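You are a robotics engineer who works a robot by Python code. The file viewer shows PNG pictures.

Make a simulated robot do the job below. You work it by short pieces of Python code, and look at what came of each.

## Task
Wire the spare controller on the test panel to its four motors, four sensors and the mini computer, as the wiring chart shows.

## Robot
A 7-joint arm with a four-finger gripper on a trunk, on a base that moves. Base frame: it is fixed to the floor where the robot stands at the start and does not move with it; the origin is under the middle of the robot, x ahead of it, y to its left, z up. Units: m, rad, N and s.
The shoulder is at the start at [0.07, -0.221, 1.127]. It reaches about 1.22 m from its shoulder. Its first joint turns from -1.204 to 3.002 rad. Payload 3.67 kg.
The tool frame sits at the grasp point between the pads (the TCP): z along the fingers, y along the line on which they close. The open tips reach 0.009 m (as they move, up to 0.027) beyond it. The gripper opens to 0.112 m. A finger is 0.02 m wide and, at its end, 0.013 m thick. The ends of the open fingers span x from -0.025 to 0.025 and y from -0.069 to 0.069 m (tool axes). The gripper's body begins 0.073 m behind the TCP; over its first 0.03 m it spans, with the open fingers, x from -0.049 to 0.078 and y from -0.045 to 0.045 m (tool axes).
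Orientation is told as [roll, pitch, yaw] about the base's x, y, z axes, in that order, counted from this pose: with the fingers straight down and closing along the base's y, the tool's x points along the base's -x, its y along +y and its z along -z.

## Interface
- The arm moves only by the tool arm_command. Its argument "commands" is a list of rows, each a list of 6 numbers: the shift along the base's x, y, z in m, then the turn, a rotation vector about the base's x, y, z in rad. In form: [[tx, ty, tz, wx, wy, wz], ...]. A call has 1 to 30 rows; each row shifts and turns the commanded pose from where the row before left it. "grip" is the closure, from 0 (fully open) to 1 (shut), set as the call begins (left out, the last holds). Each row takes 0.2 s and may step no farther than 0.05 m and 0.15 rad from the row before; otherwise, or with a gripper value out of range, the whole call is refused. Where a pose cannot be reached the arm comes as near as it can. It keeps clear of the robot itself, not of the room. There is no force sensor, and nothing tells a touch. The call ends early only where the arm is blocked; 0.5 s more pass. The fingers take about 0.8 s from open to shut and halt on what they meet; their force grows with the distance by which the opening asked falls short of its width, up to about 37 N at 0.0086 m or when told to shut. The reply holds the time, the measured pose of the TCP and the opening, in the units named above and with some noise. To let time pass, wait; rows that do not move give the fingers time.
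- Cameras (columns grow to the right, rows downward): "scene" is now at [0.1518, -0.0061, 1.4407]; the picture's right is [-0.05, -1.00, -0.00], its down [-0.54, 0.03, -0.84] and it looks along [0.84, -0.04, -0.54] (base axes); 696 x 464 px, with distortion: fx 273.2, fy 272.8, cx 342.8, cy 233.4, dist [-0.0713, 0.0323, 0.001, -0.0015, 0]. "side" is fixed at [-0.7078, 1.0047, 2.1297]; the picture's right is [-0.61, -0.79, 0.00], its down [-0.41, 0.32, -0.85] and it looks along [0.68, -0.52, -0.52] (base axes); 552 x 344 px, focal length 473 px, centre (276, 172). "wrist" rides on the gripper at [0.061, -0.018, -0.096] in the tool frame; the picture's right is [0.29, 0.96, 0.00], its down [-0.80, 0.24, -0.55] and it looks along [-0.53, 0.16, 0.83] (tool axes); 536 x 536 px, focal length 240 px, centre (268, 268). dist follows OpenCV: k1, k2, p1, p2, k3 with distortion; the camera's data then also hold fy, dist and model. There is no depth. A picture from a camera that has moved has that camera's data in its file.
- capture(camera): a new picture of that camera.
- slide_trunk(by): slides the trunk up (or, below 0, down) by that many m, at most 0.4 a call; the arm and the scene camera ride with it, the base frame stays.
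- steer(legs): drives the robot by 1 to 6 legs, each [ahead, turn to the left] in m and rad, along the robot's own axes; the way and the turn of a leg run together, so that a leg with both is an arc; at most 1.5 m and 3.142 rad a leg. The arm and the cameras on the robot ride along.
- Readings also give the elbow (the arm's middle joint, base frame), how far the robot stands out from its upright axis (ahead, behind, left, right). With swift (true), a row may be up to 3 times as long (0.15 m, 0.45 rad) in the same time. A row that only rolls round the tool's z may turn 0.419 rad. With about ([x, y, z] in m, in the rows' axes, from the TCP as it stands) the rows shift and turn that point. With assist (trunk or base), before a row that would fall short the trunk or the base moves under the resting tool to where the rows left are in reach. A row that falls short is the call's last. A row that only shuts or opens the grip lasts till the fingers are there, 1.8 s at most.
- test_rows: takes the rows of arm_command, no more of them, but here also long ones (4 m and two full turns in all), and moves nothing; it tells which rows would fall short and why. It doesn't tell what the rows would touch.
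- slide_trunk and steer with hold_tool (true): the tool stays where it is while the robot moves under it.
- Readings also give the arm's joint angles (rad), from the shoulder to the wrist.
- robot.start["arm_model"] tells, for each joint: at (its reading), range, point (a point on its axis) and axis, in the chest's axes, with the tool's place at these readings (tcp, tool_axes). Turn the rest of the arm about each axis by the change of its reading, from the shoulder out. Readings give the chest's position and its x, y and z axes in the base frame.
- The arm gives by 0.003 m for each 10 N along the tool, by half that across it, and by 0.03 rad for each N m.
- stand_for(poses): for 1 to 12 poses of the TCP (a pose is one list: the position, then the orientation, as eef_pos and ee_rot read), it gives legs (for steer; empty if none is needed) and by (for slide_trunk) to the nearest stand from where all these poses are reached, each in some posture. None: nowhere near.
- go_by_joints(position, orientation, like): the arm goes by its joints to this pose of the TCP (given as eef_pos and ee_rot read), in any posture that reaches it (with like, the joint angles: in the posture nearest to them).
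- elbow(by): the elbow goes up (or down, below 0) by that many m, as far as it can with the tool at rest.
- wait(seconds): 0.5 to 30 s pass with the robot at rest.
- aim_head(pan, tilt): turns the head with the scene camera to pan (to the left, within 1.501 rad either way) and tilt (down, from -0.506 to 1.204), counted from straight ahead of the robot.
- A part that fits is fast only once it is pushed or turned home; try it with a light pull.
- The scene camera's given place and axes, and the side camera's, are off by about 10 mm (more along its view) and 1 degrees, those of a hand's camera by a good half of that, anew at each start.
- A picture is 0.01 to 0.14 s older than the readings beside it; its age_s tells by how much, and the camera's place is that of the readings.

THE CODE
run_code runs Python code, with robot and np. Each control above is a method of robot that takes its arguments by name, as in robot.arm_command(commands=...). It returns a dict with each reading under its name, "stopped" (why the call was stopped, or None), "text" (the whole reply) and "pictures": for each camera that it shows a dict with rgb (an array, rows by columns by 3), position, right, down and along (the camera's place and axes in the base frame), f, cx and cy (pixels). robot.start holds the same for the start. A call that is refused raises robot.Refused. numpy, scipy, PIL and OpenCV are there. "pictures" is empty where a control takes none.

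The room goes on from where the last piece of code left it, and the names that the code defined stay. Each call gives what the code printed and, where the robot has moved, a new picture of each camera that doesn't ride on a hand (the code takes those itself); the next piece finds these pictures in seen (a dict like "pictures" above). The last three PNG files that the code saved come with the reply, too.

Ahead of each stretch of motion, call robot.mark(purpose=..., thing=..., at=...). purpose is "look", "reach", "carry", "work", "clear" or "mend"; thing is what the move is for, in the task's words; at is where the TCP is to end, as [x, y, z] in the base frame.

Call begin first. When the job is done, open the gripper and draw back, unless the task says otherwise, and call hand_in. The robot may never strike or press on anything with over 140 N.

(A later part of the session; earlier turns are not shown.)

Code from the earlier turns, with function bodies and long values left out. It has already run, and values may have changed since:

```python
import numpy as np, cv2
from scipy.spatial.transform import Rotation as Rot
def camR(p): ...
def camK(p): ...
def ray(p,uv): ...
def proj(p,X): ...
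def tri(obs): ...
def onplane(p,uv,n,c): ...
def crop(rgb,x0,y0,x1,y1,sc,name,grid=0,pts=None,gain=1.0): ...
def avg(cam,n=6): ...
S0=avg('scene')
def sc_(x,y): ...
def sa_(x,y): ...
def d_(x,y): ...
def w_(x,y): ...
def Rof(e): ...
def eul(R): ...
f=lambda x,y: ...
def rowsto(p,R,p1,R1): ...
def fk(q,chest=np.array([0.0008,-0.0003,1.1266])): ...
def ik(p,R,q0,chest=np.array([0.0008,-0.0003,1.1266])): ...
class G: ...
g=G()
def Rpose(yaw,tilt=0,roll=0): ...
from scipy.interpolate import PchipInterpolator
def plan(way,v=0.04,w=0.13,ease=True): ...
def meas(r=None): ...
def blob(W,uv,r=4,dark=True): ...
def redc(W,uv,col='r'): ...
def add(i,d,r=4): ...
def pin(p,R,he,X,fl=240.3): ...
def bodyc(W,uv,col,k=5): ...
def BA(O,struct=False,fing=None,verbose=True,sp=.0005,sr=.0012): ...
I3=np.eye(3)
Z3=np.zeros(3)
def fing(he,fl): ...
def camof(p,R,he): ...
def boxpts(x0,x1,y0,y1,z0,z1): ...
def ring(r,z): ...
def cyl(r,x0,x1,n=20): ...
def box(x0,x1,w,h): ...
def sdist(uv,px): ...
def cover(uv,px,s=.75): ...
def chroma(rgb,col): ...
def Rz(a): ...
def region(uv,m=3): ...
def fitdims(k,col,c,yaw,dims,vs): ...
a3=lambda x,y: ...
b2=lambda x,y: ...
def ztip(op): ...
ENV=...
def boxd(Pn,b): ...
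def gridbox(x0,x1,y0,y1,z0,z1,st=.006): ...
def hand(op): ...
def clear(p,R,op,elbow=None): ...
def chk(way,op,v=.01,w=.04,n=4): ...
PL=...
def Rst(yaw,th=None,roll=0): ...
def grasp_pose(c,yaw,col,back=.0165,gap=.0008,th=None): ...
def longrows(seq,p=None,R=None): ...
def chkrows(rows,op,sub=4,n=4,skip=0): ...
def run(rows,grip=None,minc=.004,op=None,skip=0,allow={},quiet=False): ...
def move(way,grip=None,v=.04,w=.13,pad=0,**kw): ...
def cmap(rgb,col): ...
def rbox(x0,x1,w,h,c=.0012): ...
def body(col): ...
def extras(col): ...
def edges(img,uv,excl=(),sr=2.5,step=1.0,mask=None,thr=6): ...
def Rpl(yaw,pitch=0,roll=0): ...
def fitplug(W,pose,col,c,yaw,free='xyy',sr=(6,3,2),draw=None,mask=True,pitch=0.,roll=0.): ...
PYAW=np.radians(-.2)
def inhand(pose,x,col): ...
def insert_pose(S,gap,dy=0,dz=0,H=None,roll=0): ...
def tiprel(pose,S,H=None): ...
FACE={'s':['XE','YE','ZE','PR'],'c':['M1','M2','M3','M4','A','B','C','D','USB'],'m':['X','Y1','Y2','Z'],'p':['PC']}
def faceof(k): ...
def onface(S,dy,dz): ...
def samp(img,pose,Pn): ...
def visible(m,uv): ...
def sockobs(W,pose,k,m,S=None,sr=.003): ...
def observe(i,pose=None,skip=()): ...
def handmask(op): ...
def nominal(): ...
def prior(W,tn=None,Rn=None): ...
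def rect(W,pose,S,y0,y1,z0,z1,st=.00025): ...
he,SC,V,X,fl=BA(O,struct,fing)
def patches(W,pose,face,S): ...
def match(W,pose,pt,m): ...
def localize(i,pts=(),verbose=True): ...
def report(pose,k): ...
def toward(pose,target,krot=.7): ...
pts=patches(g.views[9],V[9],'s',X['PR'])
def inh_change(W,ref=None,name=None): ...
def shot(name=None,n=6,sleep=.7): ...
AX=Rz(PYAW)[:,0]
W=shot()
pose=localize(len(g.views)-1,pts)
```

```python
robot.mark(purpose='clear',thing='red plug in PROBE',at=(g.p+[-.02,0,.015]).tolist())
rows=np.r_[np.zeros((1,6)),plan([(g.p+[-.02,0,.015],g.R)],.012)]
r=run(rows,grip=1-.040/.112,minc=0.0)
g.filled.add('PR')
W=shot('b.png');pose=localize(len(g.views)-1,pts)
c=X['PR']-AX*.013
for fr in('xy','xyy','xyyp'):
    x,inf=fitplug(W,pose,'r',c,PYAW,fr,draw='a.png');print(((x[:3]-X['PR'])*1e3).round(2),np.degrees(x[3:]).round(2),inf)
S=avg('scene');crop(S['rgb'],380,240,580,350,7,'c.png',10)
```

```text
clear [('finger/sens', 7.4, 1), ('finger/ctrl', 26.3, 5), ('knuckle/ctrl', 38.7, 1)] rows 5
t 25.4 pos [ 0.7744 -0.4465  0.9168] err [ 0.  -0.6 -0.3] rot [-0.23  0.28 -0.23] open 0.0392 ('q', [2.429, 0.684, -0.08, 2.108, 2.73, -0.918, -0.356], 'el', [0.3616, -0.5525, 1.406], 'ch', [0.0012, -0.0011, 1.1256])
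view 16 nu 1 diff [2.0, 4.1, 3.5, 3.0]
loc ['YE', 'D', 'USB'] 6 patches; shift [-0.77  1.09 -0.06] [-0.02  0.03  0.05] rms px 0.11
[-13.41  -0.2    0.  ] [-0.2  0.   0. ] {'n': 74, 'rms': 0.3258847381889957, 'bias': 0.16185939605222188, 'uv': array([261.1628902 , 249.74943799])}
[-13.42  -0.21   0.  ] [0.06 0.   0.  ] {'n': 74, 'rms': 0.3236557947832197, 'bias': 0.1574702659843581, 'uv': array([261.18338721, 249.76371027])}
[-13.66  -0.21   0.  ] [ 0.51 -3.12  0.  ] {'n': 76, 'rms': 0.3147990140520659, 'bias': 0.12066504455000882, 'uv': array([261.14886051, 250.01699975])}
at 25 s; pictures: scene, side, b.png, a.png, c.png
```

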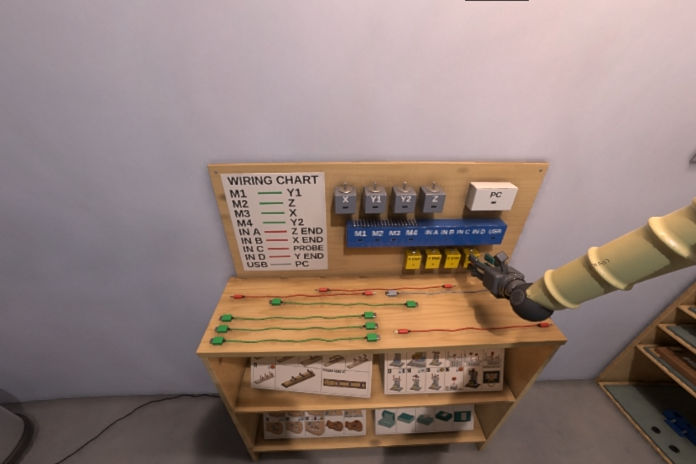

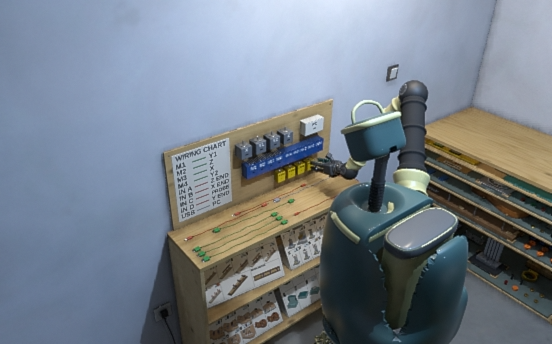

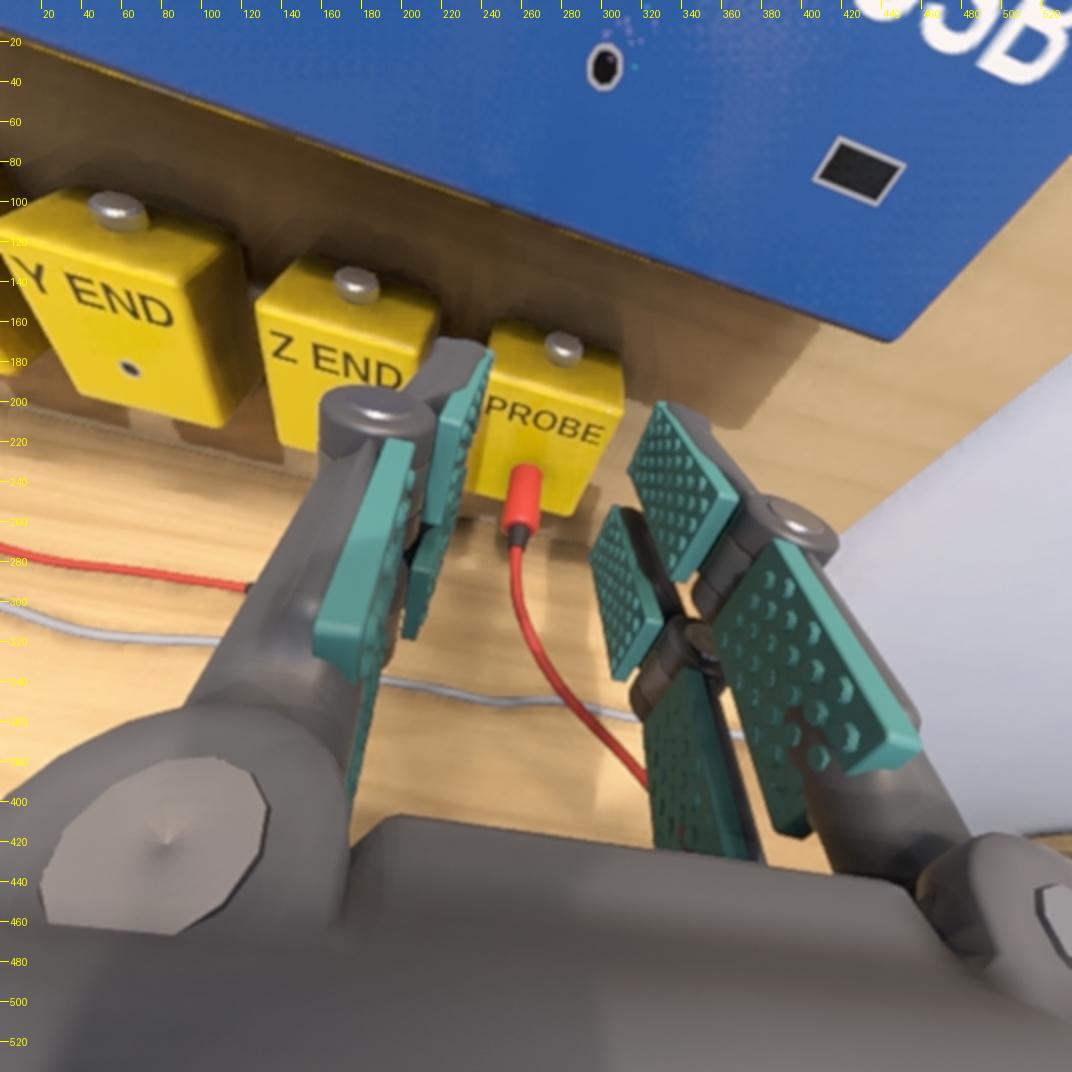

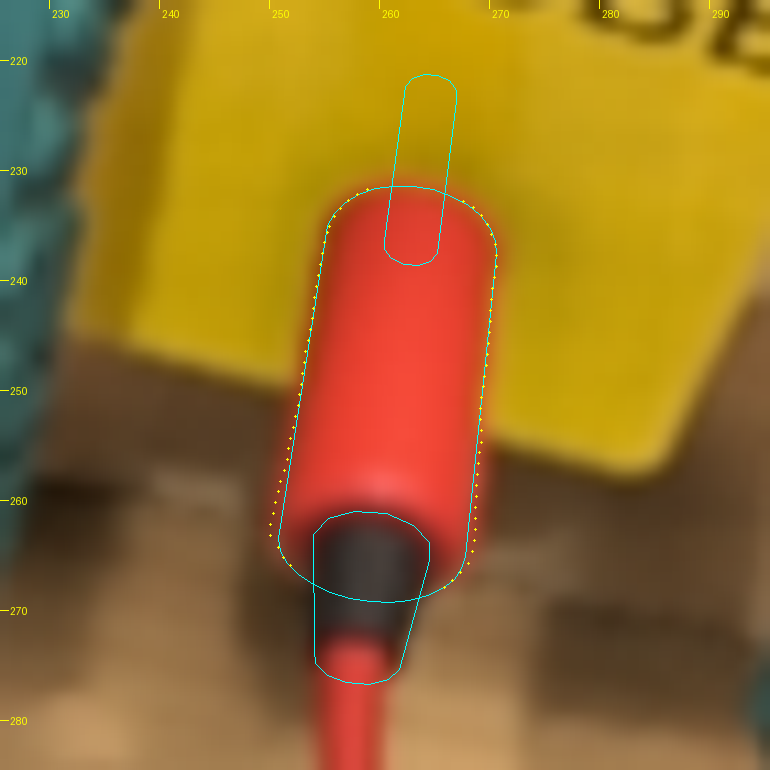

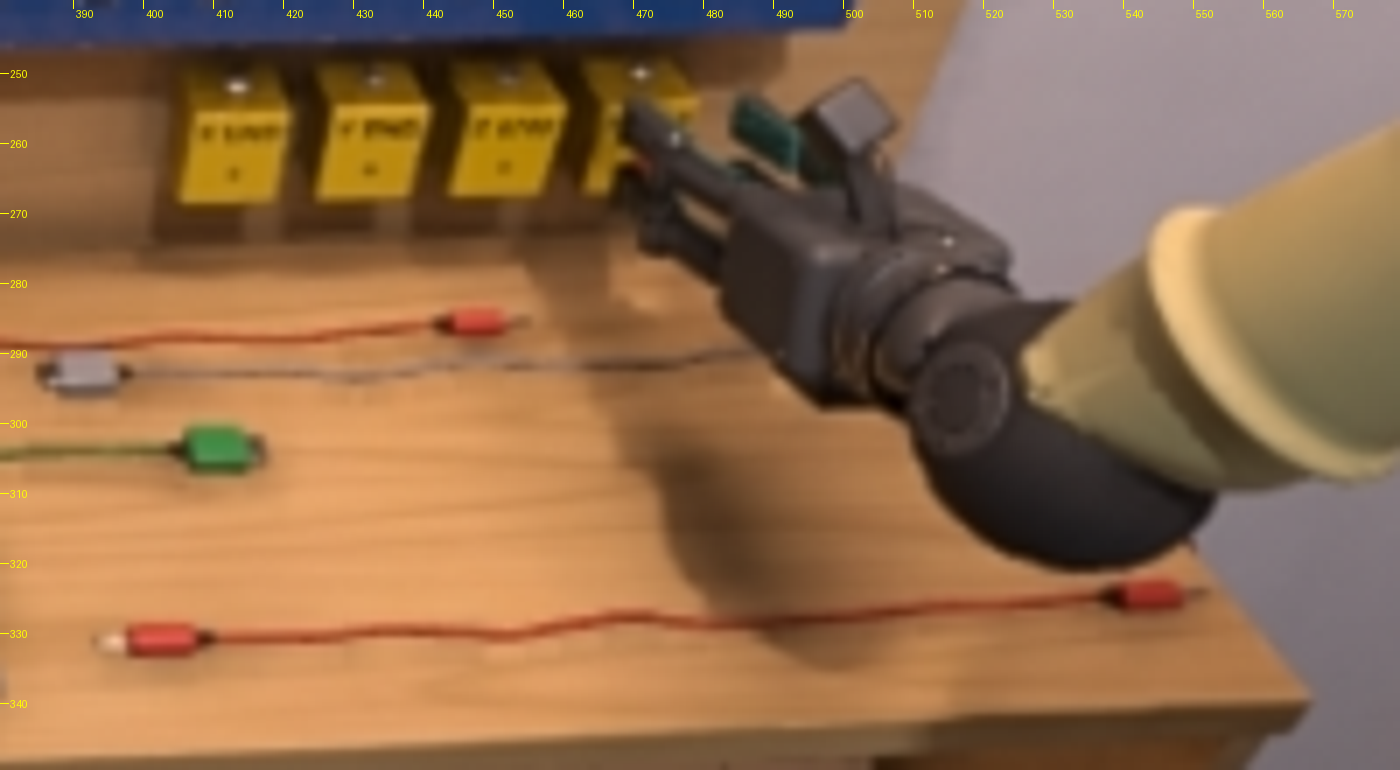

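```python
CT=camof(Z3,I3,he)
for q in[(182.5,213),(237,217),(209,198)]: print('knuckle L',onplane(CT,q,[1,0,0],.025).round(4))
for q in[(353,254),(402,266),(376,243)]: print('knuckle R',onplane(CT,q,[1,0,0],.025).round(4))
ZT=.8000
ENV.update({'table':(.583,.885,-.64,.365,.70,ZT),'panel':(.866,.89,-.62,.345,.79,1.21),'ctrl':(.8213,.87,-.523,-.04,.954,1.024),'mot':(.8095,.87,-.303,-.003,1.076,1.137),'pc':(.812,.87,-.51,-.392,1.073,1.145)});ENV.pop('sens')
for k in FACE['s']: ENV['s'+k]=(X[k][0],.87,X[k][1]-.0225,X[k][1]+.0225,.858,.911)
def fill(k,col):
    g.filled.add(k);d=PL[col];S=X[k];ENV['plug'+k]=(S[0]-.036,S[0],S[1]-d['w']/2,S[1]+d['w']/2,S[2]-d['h']/2,S[2]+d['h']/2)
fill('PR','r')
for dl in(8,10,12,15):
    for dz in(0,.012,.03):
        pg,Rg=grasp_pose(X['r1R'],np.radians(-90+dl),'r')
        print(dl,dz,[(round(float(d)*1e3,1),k,e) for d,k,e in clear(pg+[0,0,dz],Rg,.024,elbow=np.array([.4,-.2,1.35])) if e!='table'][:3])
pg,Rg=grasp_pose(X['r1R'],np.radians(-78),'r')
way=[([.755,-.41,.925],Rst(-25)),(pg+[-.02,.0,.035],Rg)]
rows=plan(way);print(len(rows),robot.test_rows(commands=rows.tolist())['text'],chkrows(rows,.04)[0][:4])
```

```text
knuckle L [ 0.025  -0.033  -0.0283]
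knuckle L [ 0.025  -0.0194 -0.0217]
knuckle L [ 0.025  -0.0292 -0.0132]
knuckle R [ 0.025   0.0164 -0.0257]
knuckle R [ 0.025   0.0335 -0.025 ]
knuckle R [ 0.025   0.0299 -0.0119]
8 0 [(-5.0, 'knuckle', 'sYE'), (-0.7, 'palm', 'sXE'), (2.2, 'knuckle', 'sXE')]
8 0.012 [(-5.0, 'knuckle', 'sYE'), (-3.6, 'cam', 'ctrl'), (-0.8, 'palm', 'sXE')]
8 0.03 [(-7.9, 'cam', 'ctrl'), (-5.0, 'knuckle', 'sYE'), (-0.8, 'palm', 'sXE')]
10 0 [(-3.3, 'knuckle', 'sYE'), (2.1, 'palm', 'sXE'), (4.3, 'cam', 'ctrl')]
10 0.012 [(-3.3, 'knuckle', 'sYE'), (-0.9, 'cam', 'ctrl'), (2.1, 'palm', 'sXE')]
10 0.03 [(-5.1, 'cam', 'ctrl'), (-3.3, 'knuckle', 'sYE'), (2.1, 'palm', 'sXE')]
12 0 [(-1.5, 'knuckle', 'sYE'), (5.3, 'palm', 'sXE'), (7.6, 'cam', 'ctrl')]
12 0.012 [(-1.5, 'knuckle', 'sYE'), (1.0, 'cam', 'ctrl'), (3.8, 'finger', 'sZE')]
12 0.03 [(-2.3, 'cam', 'ctrl'), (-1.5, 'knuckle', 'sYE'), (3.8, 'finger', 'sZE')]
15 0 [(1.2, 'knuckle', 'sYE'), (8.8, 'finger', 'sZE'), (9.8, 'palm', 'sXE')]
15 0.012 [(1.2, 'knuckle', 'sYE'), (3.6, 'finger', 'sZE'), (4.6, 'cam', 'ctrl')]
15 0.03 [(1.2, 'knuckle', 'sYE'), (2.0, 'cam', 'ctrl'), (3.6, 'finger', 'sZE')]
12 would fall short: row 2, 3, 4, 5, 6, 7, 8, 9, 10, 11, 12 (row 2: joint 5 at its end (1 is at the shoulder); short by 0.011 m and 0.105 rad; another posture of the arm reaches the last pose; with assist the robot looks for a place from which the rows are in reach) [(('knuckle', 'sYE'), (0.01250824488383233, 12)), (('finger', 'plugPR'), (0.013994158865945372, 1)), (('finger', 'sZE'), (0.015989512409923745, 12)), (('cam', 'ctrl'), (0.017745781596922305, 12))]
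at 25 s; pictures: scene, side
```

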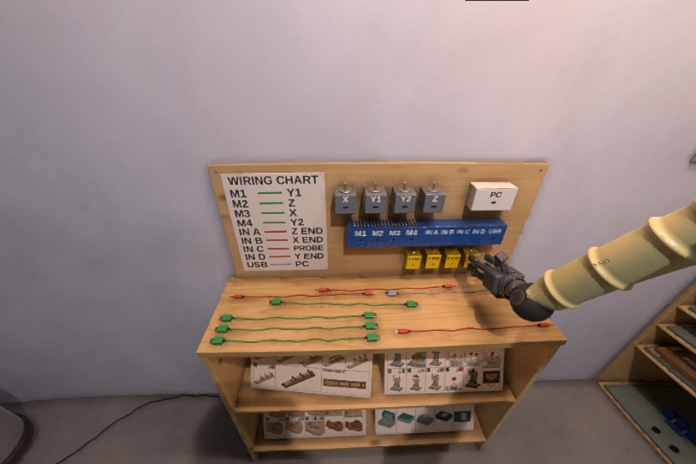

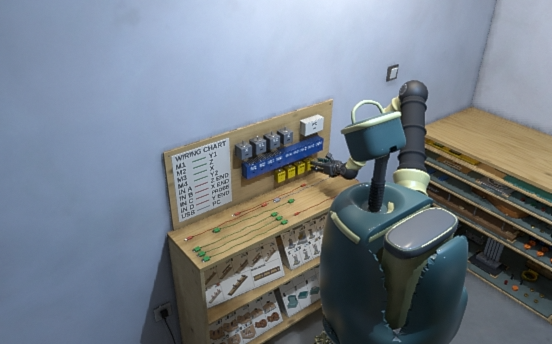

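```python
def hand(op):
    h=op/2;zt_=ztip(op);H={}
    H['finger']=np.vstack([gridbox(x0,x0+.02,sg*h,sg*(h+.013),zt_-.045,zt_,.004) for sg in(1,-1) for x0 in(-.025,.005)])
    H['knuckle']=np.vstack([gridbox(-.0255,.0255,sg*h,sg*(h+.0205),zt_-.060,zt_-.040) for sg in(1,-1)]+[np.array([(x,sg*((h+.019)*(1-t)+.040*t),(zt_-.058)*(1-t)-.073*t) for x in np.linspace(-.025,.025,8) for t in np.linspace(0,1,8)]) for sg in(1,-1)])
    H['palm']=gridbox(-.028,.028,-.045,.045,-.13,-.068)
    H['box']=gridbox(-.049,-.028,-.02,.02,-.124,-.086)
    H['cam']=gridbox(.03,.080,-.038,0,-.125,-.082)
    H['wrist']=np.array([q for r_,z in((.036,-.135),(.036,-.15),(.04,-.17),(.046,-.19),(.046,-.21),(.046,-.23),(.04,-.25),(.02,-.265)) for q in ring(r_,z)])
    return H
import functools
_h=functools.lru_cache(64)(hand);hand=lambda op:_h(round(op,3))
q0=np.array(g.last['joint angles'])
def follow(rows,q):
    p=g.p.copy();R=g.R.copy();out=[]
    for r_ in rows:
        p=p+r_[:3];R=Rot.from_rotvec(r_[3:]).as_matrix()@R;q,e=ik(p,R,q);out.append(np.r_[q,e])
    return np.array(out)
_,_,pp=fk(q0);d=pp[5]-pp[3];d/=np.linalg.norm(d);print('forearm',d)
pg,Rg=grasp_pose(X['r1R'],np.radians(-75),'r')
pre=pg+[-.025,.005,.04]
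for like in([2.2,.3,0,1.8,1.5,1.3,2.],[2.2,.3,0,1.8,-1.5,-1.3,-1.]):
    q,e=ik(pre,Rg,np.array(like));print(q.round(2),round(e,4))
for nm,way in {'a':[([.72,-.44,.92],Rst(0,45)),([.69,-.41,.90],Rst(-10,12)),([.72,-.37,.89],Rst(-55,35)),(pre,Rg)],
  'b':[([.73,-.44,.92],Rst(5,40)),([.70,-.40,.90],Rst(-20,15)),(pre,Rg)],
  'c':[([.73,-.44,.92],Rst(10,30)),([.72,-.40,.90],Rst(-35,25)),(pre,Rg)]}.items():
    rows=plan(way);print(nm,len(rows),robot.test_rows(commands=rows[:30].tolist())['text'],[(k,round(v[0]*1e3),v[1]) for k,v in chkrows(rows,.03)[0][:3]])
    print(follow(rows,q0)[::3].round(2))
c9=camof(*V[9],he)
for q in[(60,236),(100,249),(140,253),(165,257),(188,267)]: print('grey',onplane(c9,q,[0,0,1],ZT+.002).round(4))
```

```text
forearm [ 0.42064542  0.22539557 -0.87877999]
[2.13 0.05 0.2  1.81 1.42 1.41 2.78] 0.0001
[ 2.14  0.01  0.17  1.81 -1.69 -1.37 -0.36] 0.0001
a 22 every row is in reach [(('finger', 'plugPR'), 11, 1), (('finger', 'sZE'), 26, 22), (('finger', 'ctrl'), 27, 1)]
[[ 2.47  0.66 -0.11  2.13  2.75 -0.84 -0.35  0.  ]
 [ 2.6   0.49 -0.21  2.15  2.86 -0.4  -0.26  0.  ]
 [ 2.58  0.31 -0.22  2.09  2.86  0.01  0.    0.  ]
 [ 2.53  0.18 -0.21  2.04  2.86  0.2   0.29  0.  ]
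 [ 2.45 -0.1  -0.28  2.08  2.86  0.03  0.81  0.  ]
 [ 2.34 -0.4  -0.38  2.05  2.6   0.03  1.61  0.  ]
 [ 2.26 -0.4  -0.24  1.96  1.72  0.54  2.7   0.  ]
 [ 2.13 -0.4  -0.2   1.81  1.79  0.93  2.76  0.  ]]
b 21 would fall short: row 14, 15, 16, 17, 18, 19, 20, 21 (row 14: the arm would meet the robot's body; short by 0.008 m and 0.122 rad; another posture of the arm reaches the last pose; with assist the robot looks for a place from which the rows are in reach) [(('finger', 'plugPR'), 11, 1), (('finger', 'sZE'), 26, 21), (('finger', 'ctrl'), 26, 1)]
[[ 2.47  0.67 -0.11  2.12  2.74 -0.83 -0.35  0.  ]
 [ 2.59  0.54 -0.18  2.11  2.8  -0.36 -0.29  0.  ]
 [ 2.58  0.33 -0.22  2.08  2.86 -0.06 -0.01  0.  ]
 [ 2.52  0.17 -0.2   2.02  2.86  0.2   0.37  0.  ]
 [ 2.4  -0.26 -0.34  2.11  2.86 -0.07  0.88  0.  ]
 [ 2.31 -0.4  -0.42  2.04  2.86 -0.01  1.22  0.53]
 [ 2.2  -0.4  -0.2   1.93  1.67  0.74  2.75  0.  ]]
c 22 every row is in reach [(('finger', 'plugPR'), 11, 1), (('finger', 'sZE'), 26, 22), (('finger', 'ctrl'), 26, 1)]
[[ 2.46  0.67 -0.11  2.11  2.73 -0.83 -0.35  0.  ]
 [ 2.59  0.56 -0.18  2.1   2.76 -0.36 -0.3   0.  ]
 [ 2.6   0.47 -0.17  2.02  2.8   0.04 -0.25  0.  ]
 [ 2.54  0.2  -0.24  2.05  2.86 -0.02  0.22  0.  ]
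 [ 2.46 -0.02 -0.27  2.04  2.86  0.04  0.74  0.  ]
 [ 2.31 -0.4  -0.43  2.05  2.86 -0.05  1.21  0.17]
 [ 2.26 -0.35 -0.2   1.97  1.57  0.63  2.75  0.  ]
 [ 2.13 -0.4  -0.2   1.81  1.79  0.93  2.76  0.  ]]
grey [ 0.7775 -0.2918  0.802 ]
grey [ 0.7739 -0.3236  0.802 ]
grey [ 0.779  -0.3528  0.802 ]
grey [ 0.7808 -0.3727  0.802 ]
grey [ 0.7759 -0.3938  0.802 ]
at 25 s; pictures: scene, side
```

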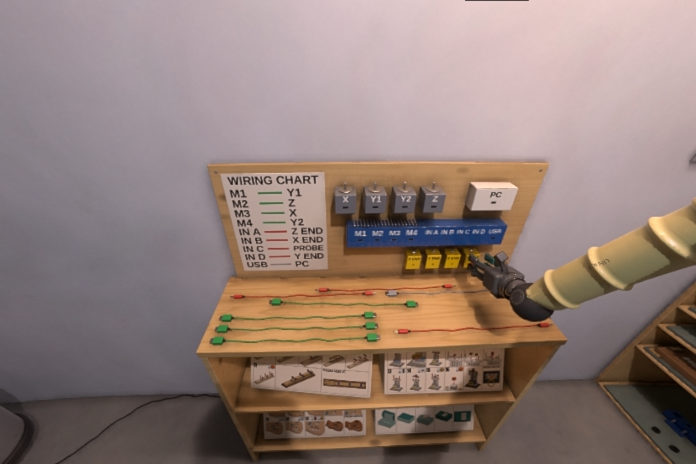

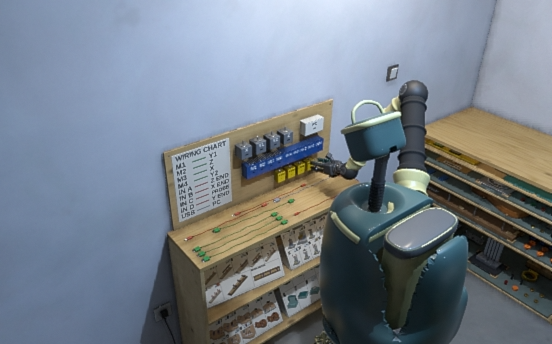

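```python
def jpath(way,like,n=8,j6first=0.):
    """TCP positions from way, orientations from an even turn of the joints"""
    q0=np.array(g.last['joint angles']);q1,e=ik(np.array(way[-1][0],float),way[-1][1],np.array(like,float));assert e<.01,e
    ps=np.array([g.p]+[w_[0] for w_ in way],float);T=np.r_[0,np.cumsum(np.linalg.norm(np.diff(ps,axis=0),axis=1))];P=PchipInterpolator(T/T[-1],ps)
    E0=Rot.from_matrix(g.R@fk(q0)[1].T).as_rotvec();out=[]
    for t in np.linspace(0,1,n+1)[1:]:
        q=q0+(q1-q0)*t
        out.append((P(t),Rot.from_rotvec(E0*(1-t)).as_matrix()@fk(q)[1]))
    out[-1]=way[-1];return out,q1
def show(rows,op,q=None):
    print(len(rows),robot.test_rows(commands=rows[:30].tolist())['text'],[(k,round(v[0]*1e3),v[1]) for k,v in chkrows(rows,op)[0][:3]])
    if q is not None: print(follow(rows,q)[q.size%1::3].round(2))
way,q1=jpath([([.72,-.435,.925],None),([.72,-.37,.905],None),(pre,Rg)],[2.2,.3,0,1.8,1.5,1.3,2.])
for p_,R_ in way: print(p_.round(3),R_[:,2].round(2),R_[:,0].round(2))
rows=plan(way,w=.14);show(rows,.03,q0)
```

```text
[ 0.743 -0.444  0.923] [ 0.84  0.21 -0.51] [ 0.54 -0.17  0.82]
[ 0.722 -0.438  0.925] [ 0.63  0.29 -0.72] [ 0.78 -0.24  0.58]
[ 0.72  -0.426  0.924] [ 0.39  0.22 -0.89] [ 0.9  -0.31  0.31]
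[ 0.72  -0.4    0.917] [ 0.18  0.02 -0.98] [ 0.89 -0.43  0.15]
[ 0.72  -0.375  0.908] [ 0.06 -0.26 -0.96] [ 0.8  -0.57  0.2 ]
[ 0.725 -0.361  0.898] [ 0.04 -0.56 -0.83] [ 0.66 -0.61  0.44]
[ 0.743 -0.351  0.886] [ 0.12 -0.79 -0.6 ] [ 0.43 -0.5   0.75]
[ 0.769 -0.346  0.873] [ 0.25 -0.92 -0.29] [ 0.08 -0.28  0.96]
23 would fall short: row 18 (row 18: the arm would meet the robot's body; short by 0.003 m and 0.052 rad; another posture of the arm reaches the last pose; with assist the robot looks for a place from which the rows are in reach) [(('finger', 'plugPR'), 11, 1), (('cam', 'ctrl'), 19, 16), (('finger', 'sZE'), 26, 23)]
[[ 2.47  0.72 -0.09  2.11  2.69 -0.82 -0.31  0.  ]
 [ 2.65  0.86 -0.11  2.09  2.59 -0.27 -0.13  0.  ]
 [ 2.66  0.73 -0.1   2.01  2.73  0.14  0.03  0.  ]
 [ 2.56  0.39 -0.12  1.93  2.86  0.37  0.31  0.  ]
 [ 2.46  0.02 -0.19  1.9   2.86  0.47  0.71  0.  ]
 [ 2.33 -0.34 -0.32  1.89  2.86  0.48  1.11  0.  ]
 [ 2.25 -0.4  -0.26  1.86  2.23  0.62  2.02  0.  ]
 [ 2.15 -0.4  -0.2   1.82  1.82  0.88  2.69  0.  ]]
at 25 s; pictures: scene, side
```

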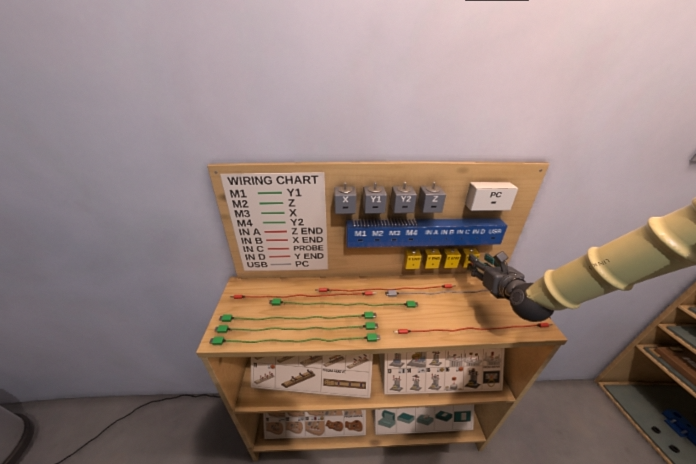

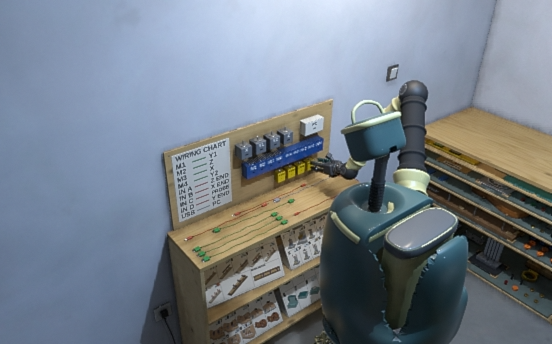

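```python
def jcheck(q0,q1,op,n=30,pr=False):
    best={}
    for t in np.linspace(0,1,n+1):
        p,R,pp=fk(q0+(q1-q0)*t)
        if pr and round(t*n)%5==0: print(round(t,2),p.round(3),R[:,2].round(2),'el',pp[3].round(2))
        for d,k,e in clear(p,R,op,pp[3])[:5]:
            if d<best.get((k,e),(9,))[0]: best[(k,e)]=(float(d),round(t,2))
    return [(k,round(v[0]*1e3),v[1]) for k,v in sorted(best.items(),key=lambda x:x[1][0])[:4]]
for pa,pb in(([.72,-.44,.94],[.73,-.35,.92]),([.70,-.44,.95],[.72,-.35,.93])):
    qa,_=ik(np.array(pa),Rst(0,60),q0);qb,e=ik(np.array(pb),Rst(-70,65),np.array([2.3,.4,0,1.9,1.5,1.3,2.5]));print(qa.round(2),qb.round(2),e)
    print(jcheck(qa,qb,.04,pr=True))
```

```text
[ 2.61  0.59 -0.2   2.22  2.81 -0.68 -0.33] [2.29 0.16 0.24 2.   1.36 1.33 2.74] 5.333728382633841e-05
0.0 [ 0.72 -0.44  0.94] [ 0.87 -0.   -0.5 ] el [ 0.32 -0.52  1.48]
0.17 [ 0.707 -0.362  0.896] [ 0.66  0.21 -0.72] el [ 0.35 -0.48  1.48]
0.33 [ 0.674 -0.326  0.855] [ 0.38  0.2  -0.9 ] el [ 0.38 -0.45  1.48]
0.5 [ 0.647 -0.329  0.832] [ 0.14 -0.02 -0.99] el [ 0.41 -0.41  1.48]
0.67 [ 0.647 -0.352  0.835] [ 0.05 -0.35 -0.94] el [ 0.43 -0.37  1.47]
0.83 [ 0.679 -0.367  0.867] [ 0.12 -0.67 -0.74] el [ 0.46 -0.33  1.46]
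1.0 [ 0.73 -0.35  0.92] [ 0.31 -0.85 -0.42] el [ 0.48 -0.29  1.44]
[(('finger', 'table'), -5, np.float64(0.63)), (('knuckle', 'table'), 31, np.float64(0.67)), (('finger', 'plugPR'), 53, np.float64(0.1)), (('finger', 'ctrl'), 53, np.float64(1.0))]
[ 2.66  0.59 -0.24  2.26  2.8  -0.69 -0.33] [2.32 0.16 0.24 2.02 1.36 1.33 2.74] 5.4220443388867755e-05
0.0 [ 0.7  -0.44  0.95] [ 0.87 -0.   -0.5 ] el [ 0.3  -0.52  1.49]
0.17 [ 0.688 -0.363  0.906] [ 0.66  0.21 -0.72] el [ 0.33 -0.48  1.49]
0.33 [ 0.657 -0.328  0.866] [ 0.38  0.2  -0.9 ] el [ 0.36 -0.45  1.49]
0.5 [ 0.632 -0.331  0.842] [ 0.14 -0.02 -0.99] el [ 0.39 -0.41  1.49]
0.67 [ 0.634 -0.354  0.846] [ 0.05 -0.35 -0.93] el [ 0.42 -0.37  1.48]
0.83 [ 0.667 -0.369  0.877] [ 0.12 -0.67 -0.74] el [ 0.45 -0.34  1.47]
1.0 [ 0.72 -0.35  0.93] [ 0.31 -0.85 -0.42] el [ 0.47 -0.3   1.45]
[(('finger', 'table'), 5, np.float64(0.63)), (('knuckle', 'table'), 42, np.float64(0.67)), (('finger', 'ctrl'), 60, np.float64(1.0)), (('knuckle', 'ctrl'), 64, np.float64(1.0))]
at 25 s; pictures: none, as the robot has not moved
```

```python
way=[([.72,-.44,.92],Rst(0,45)),([.69,-.41,.90],Rst(-10,12)),([.72,-.37,.89],Rst(-55,35)),(pre,Rg)]
robot.mark(purpose='reach',thing='rear red sensor lead, right plug',at=pg.tolist())
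r=move(way,grip=1-.026/.112)
W=shot('a.png')
S=avg('scene');crop(S['rgb'],380,240,580,350,7,'c.png',10)
```

```text
clear [('finger/plugPR', 15.2, 1), ('finger/sZE', 21.4, 22), ('knuckle/sYE', 24.2, 22)] rows 22
t 35.3 pos [ 0.7673 -0.3467  0.8727] err [-1.7 -0.8  0.1] rot [0.19 0.8  0.47] open 0.0256 ('q', [2.082, 0.234, 0.372, 1.819, 1.283, 1.602, 2.717], 'el', [0.5297, -0.3314, 1.346], 'ch', [0.0001, -0.0009, 1.126])
view 17 nu 1 diff [12.1, 10.6, 13.3, 18.2]
at 35 s; pictures: scene, side, a.png, c.png
```

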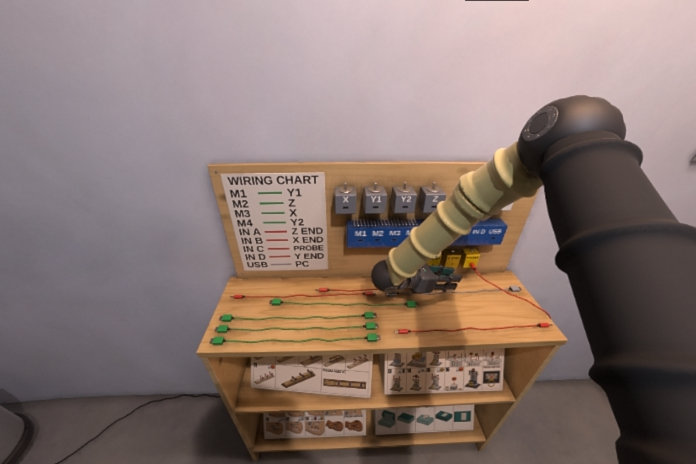

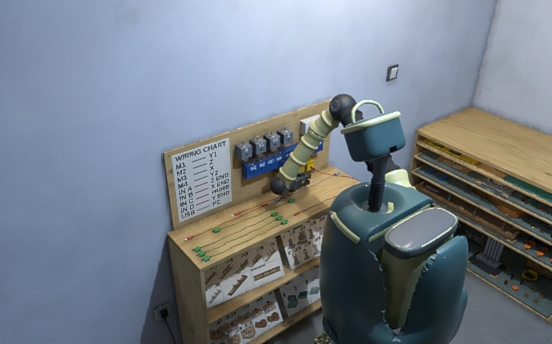

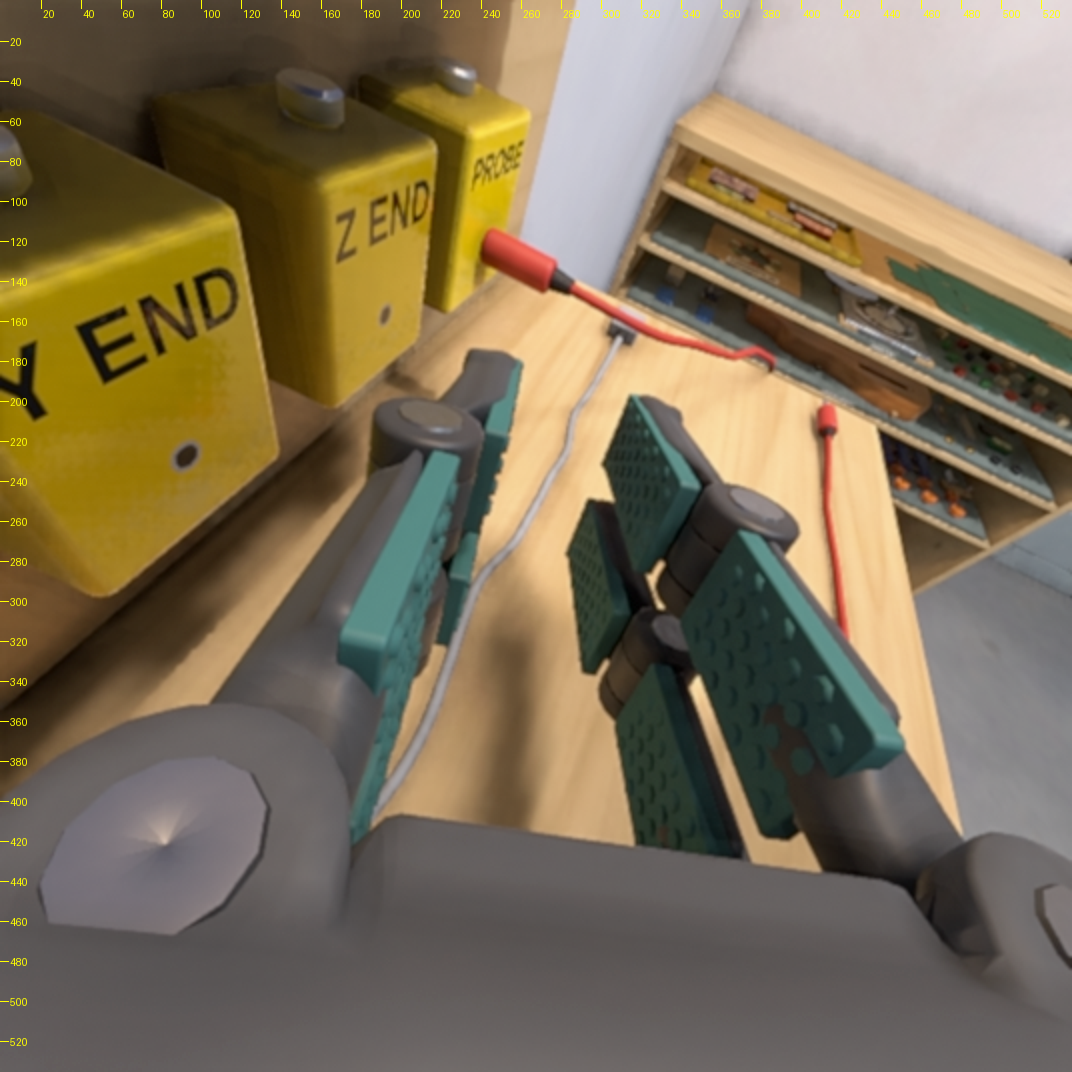

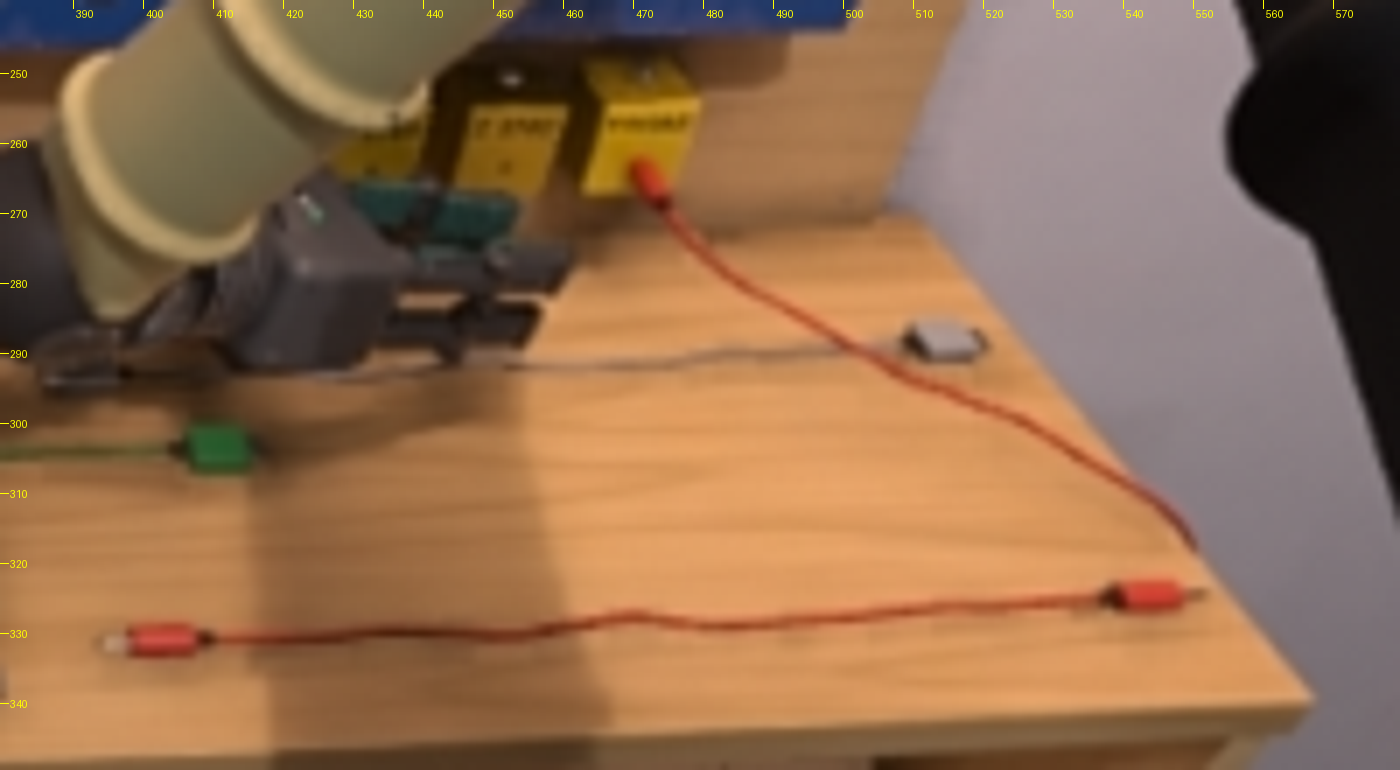

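```python
W17=shot(sleep=1.5);i17=len(g.views)-1
pose=localize(i17,pts);c17=camof(*pose,he)
S17=S
def scam(S):
    """scene camera with the fitted mount error"""
    Ra=camR(S0);Rb=camR(S);D=Rb@Ra.T;o=dict(S);Rs=D@camR(SC)
    o['position']=S['position']+D@(SC['position']-S0['position']);o['right'],o['down'],o['along']=Rs.T;return o
cs=scam(S)
wp=np.array([(286,144),(300,152),(315,162),(330,168),(345,172),(360,176),(368,177),(377,176),(383,179),(386,184)],float)
sp_=np.array([(380+x/7-.5,240+y/7-.5) for x,y in[(665,207),(700,247),(745,286),(800,316),(855,348),(910,376),(970,399),(1030,422),(1090,462),(1150,496),(1180,522),(1195,548)]])
dense=np.array([np.interp(np.linspace(0,len(sp_)-1,200),np.arange(len(sp_)),sp_[:,j]) for j in(0,1)]).T
for q in wp:
    b=min(((lambda t:(t[1][0],tuple(t[0].round(3))))(tri([(c17,q),(cs,u)])) for u in dense));print(q,np.round(b[0],4),np.array(b[1]))
print('table plane',[onplane(cs,u,[0,0,1],ZT+.002)[:2].round(3).tolist() for u in sp_[5:]])
x,inf=fitplug(W17,pose,'r',X['PR']-AX*.013,PYAW,'xyzy',draw='a.png',mask=False);print(((x[:3]-X['PR'])*1e3).round(2),np.degrees(x[3:]).round(2),inf)
x,inf=fitplug(W17,pose,'r',X['PR']-AX*.013,PYAW,'xy',mask=False);print(((x[:3]-X['PR'])*1e3).round(2),np.degrees(x[3:]).round(2),inf)
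crop(W17['rgb'],220,90,440,230,7,'b.png',10)
D=avg('side');crop(D['rgb'],290,130,400,220,10,'c.png',10)
```

```text
view 18 nu 1 diff [6.6, 0.8, 2.4, 3.2]
loc ['YE', 'ZE'] 5 patches; shift [ 1.18  2.18 -1.21] [ 0.02 -0.16  0.05] rms px 0.28
[286. 144.] 0.0 [ 0.796 -0.447  0.874]
[300. 152.] 0.0 [ 0.785 -0.451  0.872]
[315. 162.] 0.0 [ 0.772 -0.46   0.866]
[330. 168.] 0.0001 [ 0.76  -0.468  0.863]
[345. 172.] 0.0 [ 0.746 -0.491  0.855]
[360. 176.] 0.0 [ 0.723 -0.551  0.832]
[368. 177.] 0.0001 [ 0.704 -0.603  0.814]
[377. 176.] 0.0001 [ 0.698 -0.592  0.825]
[383. 179.] 0.0 [ 0.684 -0.614  0.816]
[386. 184.] 0.0001 [ 0.67  -0.639  0.801]
table plane [[0.76, -0.567], [0.744, -0.587], [0.729, -0.607], [0.705, -0.62], [0.685, -0.635], [0.67, -0.639], [0.657, -0.636]]
[-14.44   4.32   1.67] [-3.95  0.    0.  ] {'n': 88, 'rms': 0.18319649771076552, 'bias': 0.04095833148619654, 'uv': array([258.96215512, 129.96520823])}
[-13.2    0.51   0.  ] [-0.2  0.   0. ] {'n': 85, 'rms': 0.4027485359746027, 'bias': 0.2323528501426555, 'uv': array([258.74495786, 129.9317449 ])}
at 35 s; pictures: a.png, b.png, c.png
```

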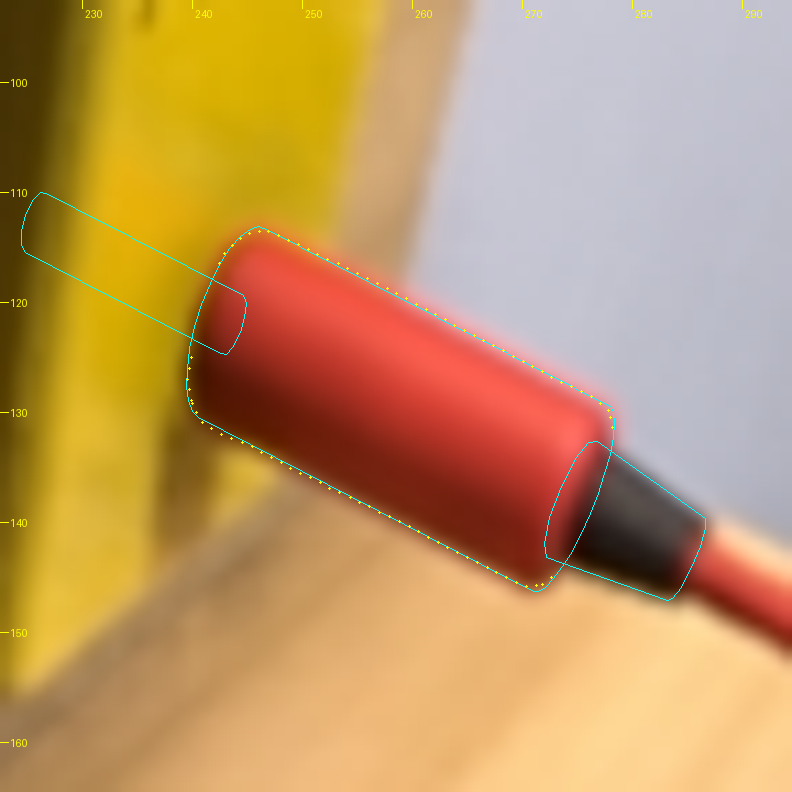

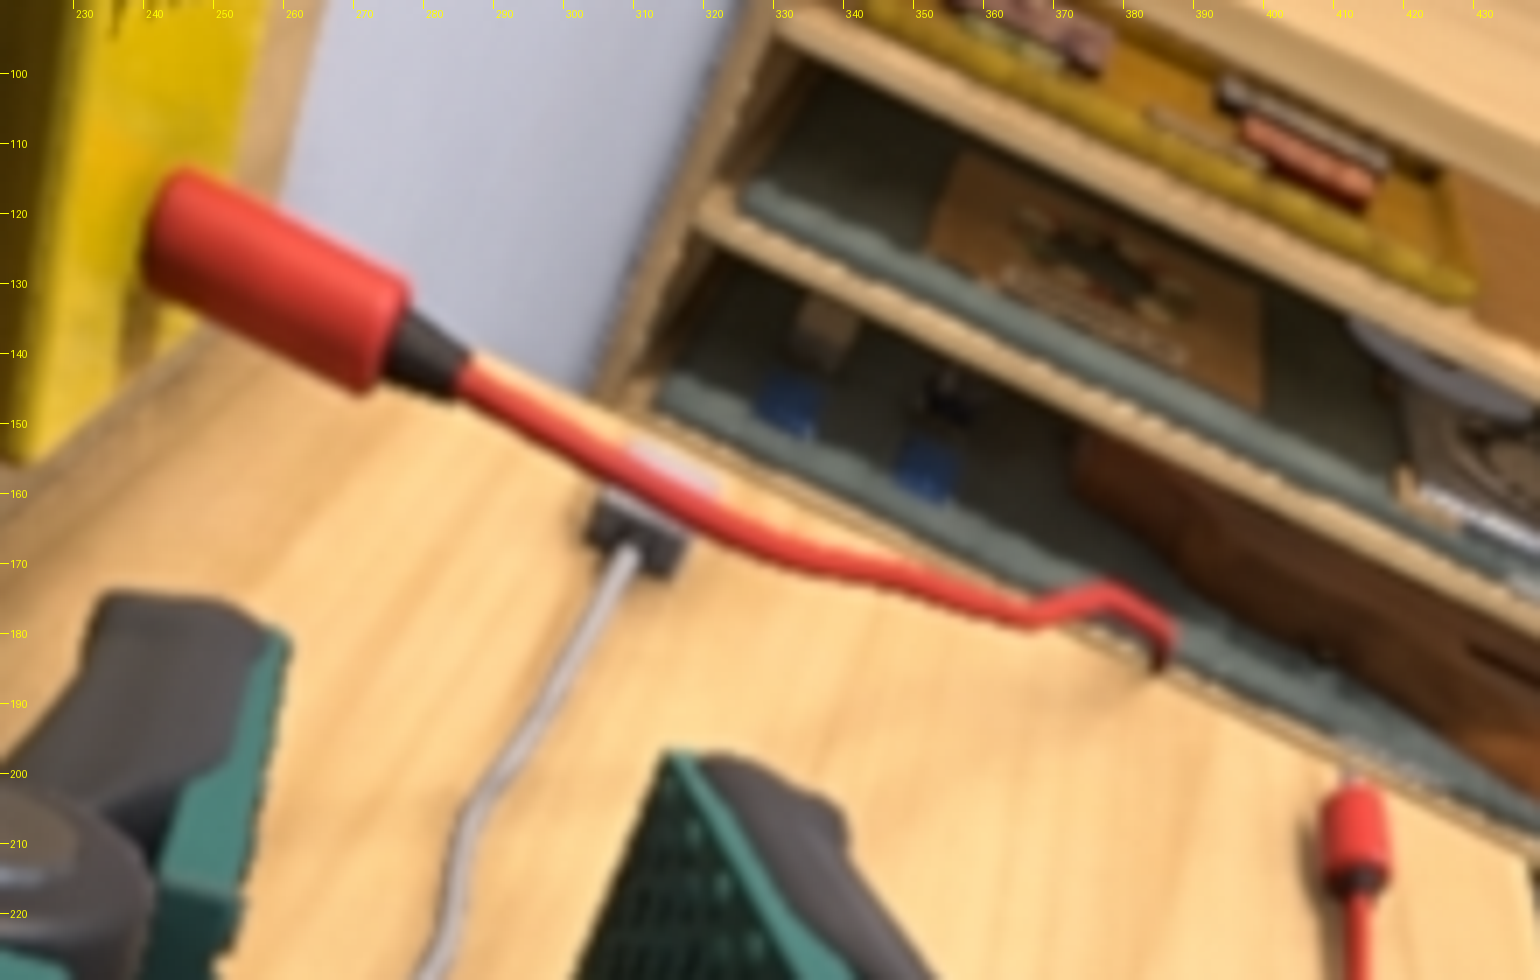

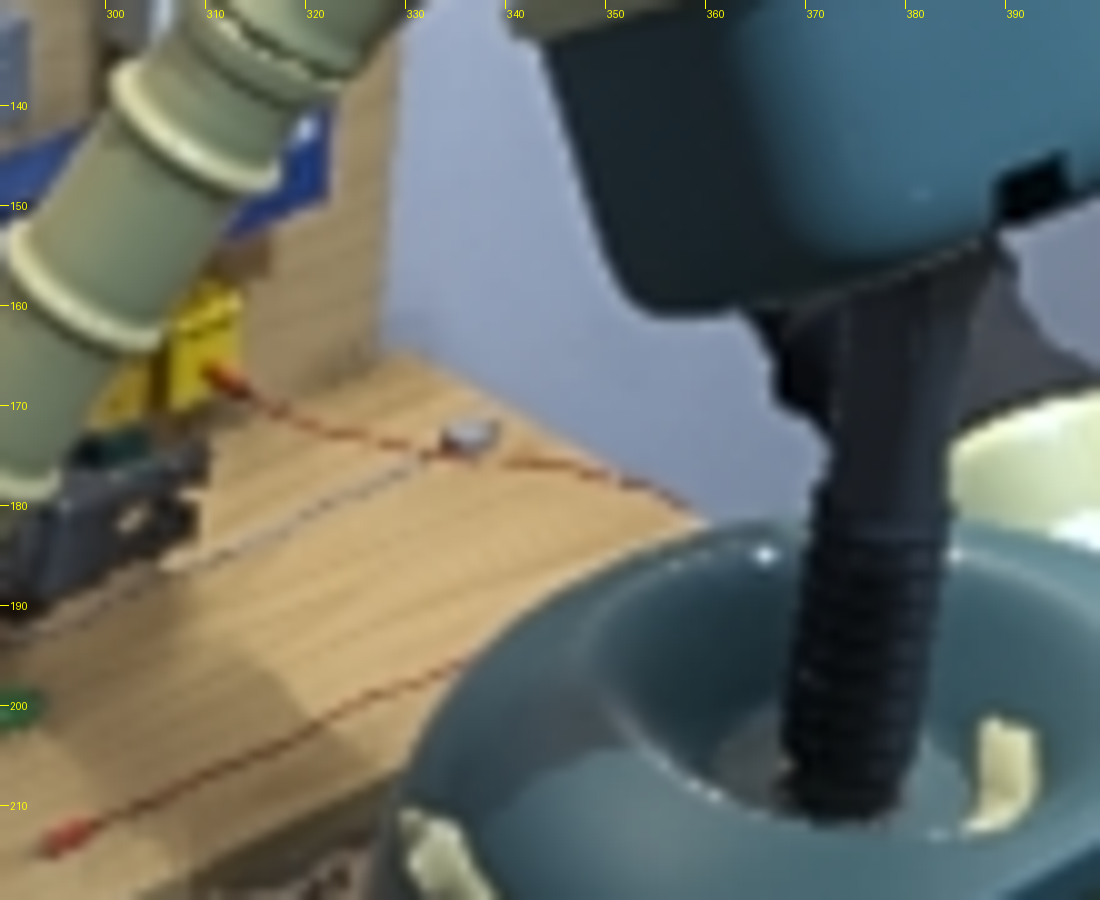

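```python
pr_=prior(W17);print('prior-cmd',((pr_[0]-g.p)*1e3).round(1),np.degrees(Rot.from_matrix(pr_[1]@g.R.T).as_rotvec()).round(2),'loc-cmd',((pose[0]-g.p)*1e3).round(1))
def grasp_pose(c,yaw,col,back=.0160,gap=.0008,th=None,dyaw=0.):
    """dyaw (deg) turns the hand about the middle of the gripped part"""
    R=Rst(np.degrees(yaw)+dyaw,th);L=PL[col]['L']
    mid=np.array([c[0],c[1],ZT+gap])+Rz(yaw)@[L/2-back-.004,0,0];A=mid+Rz(yaw+np.radians(dyaw))@[.004,0,0]
    return A-R@[-.025,0,.026],R
def ztip(op):
    L=.055;ym=.0153; return .0263-(L-np.sqrt(L*L-(op/2-ym)**2))*.96
_h.cache_clear()
pg,Rg=grasp_pose(X['r1R'],np.radians(-89.8),'r',dyaw=15,gap=.0012)
off=(pr_[0]+pose[0])/2-g.p
r=move([(pg+[-.008,0,.022]-off*.5,Rg),(pg+[0,0,.014]-off*.5,Rg)],grip=1-.023/.112,v=.012,minc=.003,op=.023)
W=shot('a.png');pose=localize(len(g.views)-1,pts);pr_=prior(W)
print('prior-target',((pr_[0]-pg)*1e3).round(1),'loc-target',((pose[0]-pg)*1e3).round(1),np.degrees(Rot.from_matrix(pr_[1]@g.R.T).as_rotvec()).round(2))
```

```text
prior-cmd [-2.4 -0.4  0.2] [0.31 0.8  0.42] loc-cmd [-1.2  1.8 -1. ]
clear [('finger/sZE', 0.9, 5), ('knuckle/sYE', 3.9, 5), ('cam/ctrl', 5.8, 5)] rows 5
Traceback (most recent call last):
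  File "code39", line 13, in <module>
    r=move([(pg+[-.008,0,.022]-off*.5,Rg),(pg+[0,0,.014]-off*.5,Rg)],grip=1-.023/.112,v=.012,minc=.003,op=.023)
  File "code18", line 34, in move
    return run(rows,grip,**kw)
  File "code18", line 19, in run
    if v[0]<allow.get(k,minc): raise RuntimeError(f'too near {k} {v}')
                               ^^^^^^^^^^^^^^^^^^^^^^^^^^^^^^^^^^^^^^^
RuntimeError: too near ('finger', 'sZE') (0.0009266038742862248, 5)
at 35 s; pictures: none, as the robot has not moved
```

```python
pg,Rg=grasp_pose(X['r1R'],np.radians(-89.8),'r',dyaw=14,gap=.0012)
r=move([(pg+[-.009,0,.022],Rg),(pg+[-.002,0,.014],Rg)],grip=1-.022/.112,v=.012,minc=.004,op=.022)
W=shot('a.png');pose=localize(len(g.views)-1,pts);pr_=prior(W)
print('prior-target',((pr_[0]-pg)*1e3).round(1),'loc-target',((pose[0]-pg)*1e3).round(1),np.degrees(Rot.from_matrix(pr_[1]@g.R.T).as_rotvec()).round(2))
x,inf=fitplug(W,pose,'r',X['r1R'],np.radians(-89.8),'xyy',draw='b.png');print(x[:3],np.degrees(x[3]),inf)
```

```text
clear [('finger/sZE', 4.5, 5), ('knuckle/sYE', 6.8, 5), ('cam/ctrl', 6.9, 5)] rows 5
t 36.7 pos [ 0.7934 -0.3546  0.847 ] err [-1.2 -2.7  0.3] rot [0.35 0.88 0.65] open 0.0216 ('q', [2.021, 0.227, 0.368, 1.726, 1.274, 1.581, 2.693], 'el', [0.5413, -0.3285, 1.3147], 'ch', [-0.0001, -0.0009, 1.1261])
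view 19 nu 1 diff [0.9, 4.2, 11.3, 5.5]
loc ['YE', 'ZE'] 5 patches; shift [ 0.77  2.14 -1.01] [ 0.   -0.4   0.01] rms px 0.28
prior-target [-3.8 -1.9 14.1] loc-target [-3.   0.3 13.1] [0.33 0.79 0.63]
[ 0.80143982 -0.37169082  0.80582068] -89.08812235220942 {'n': 42, 'rms': 0.1472519118529128, 'bias': -0.00880289176868132, 'uv': array([253.52833236, 273.59139257])}
at 37 s; pictures: scene, side, a.png, b.png
```

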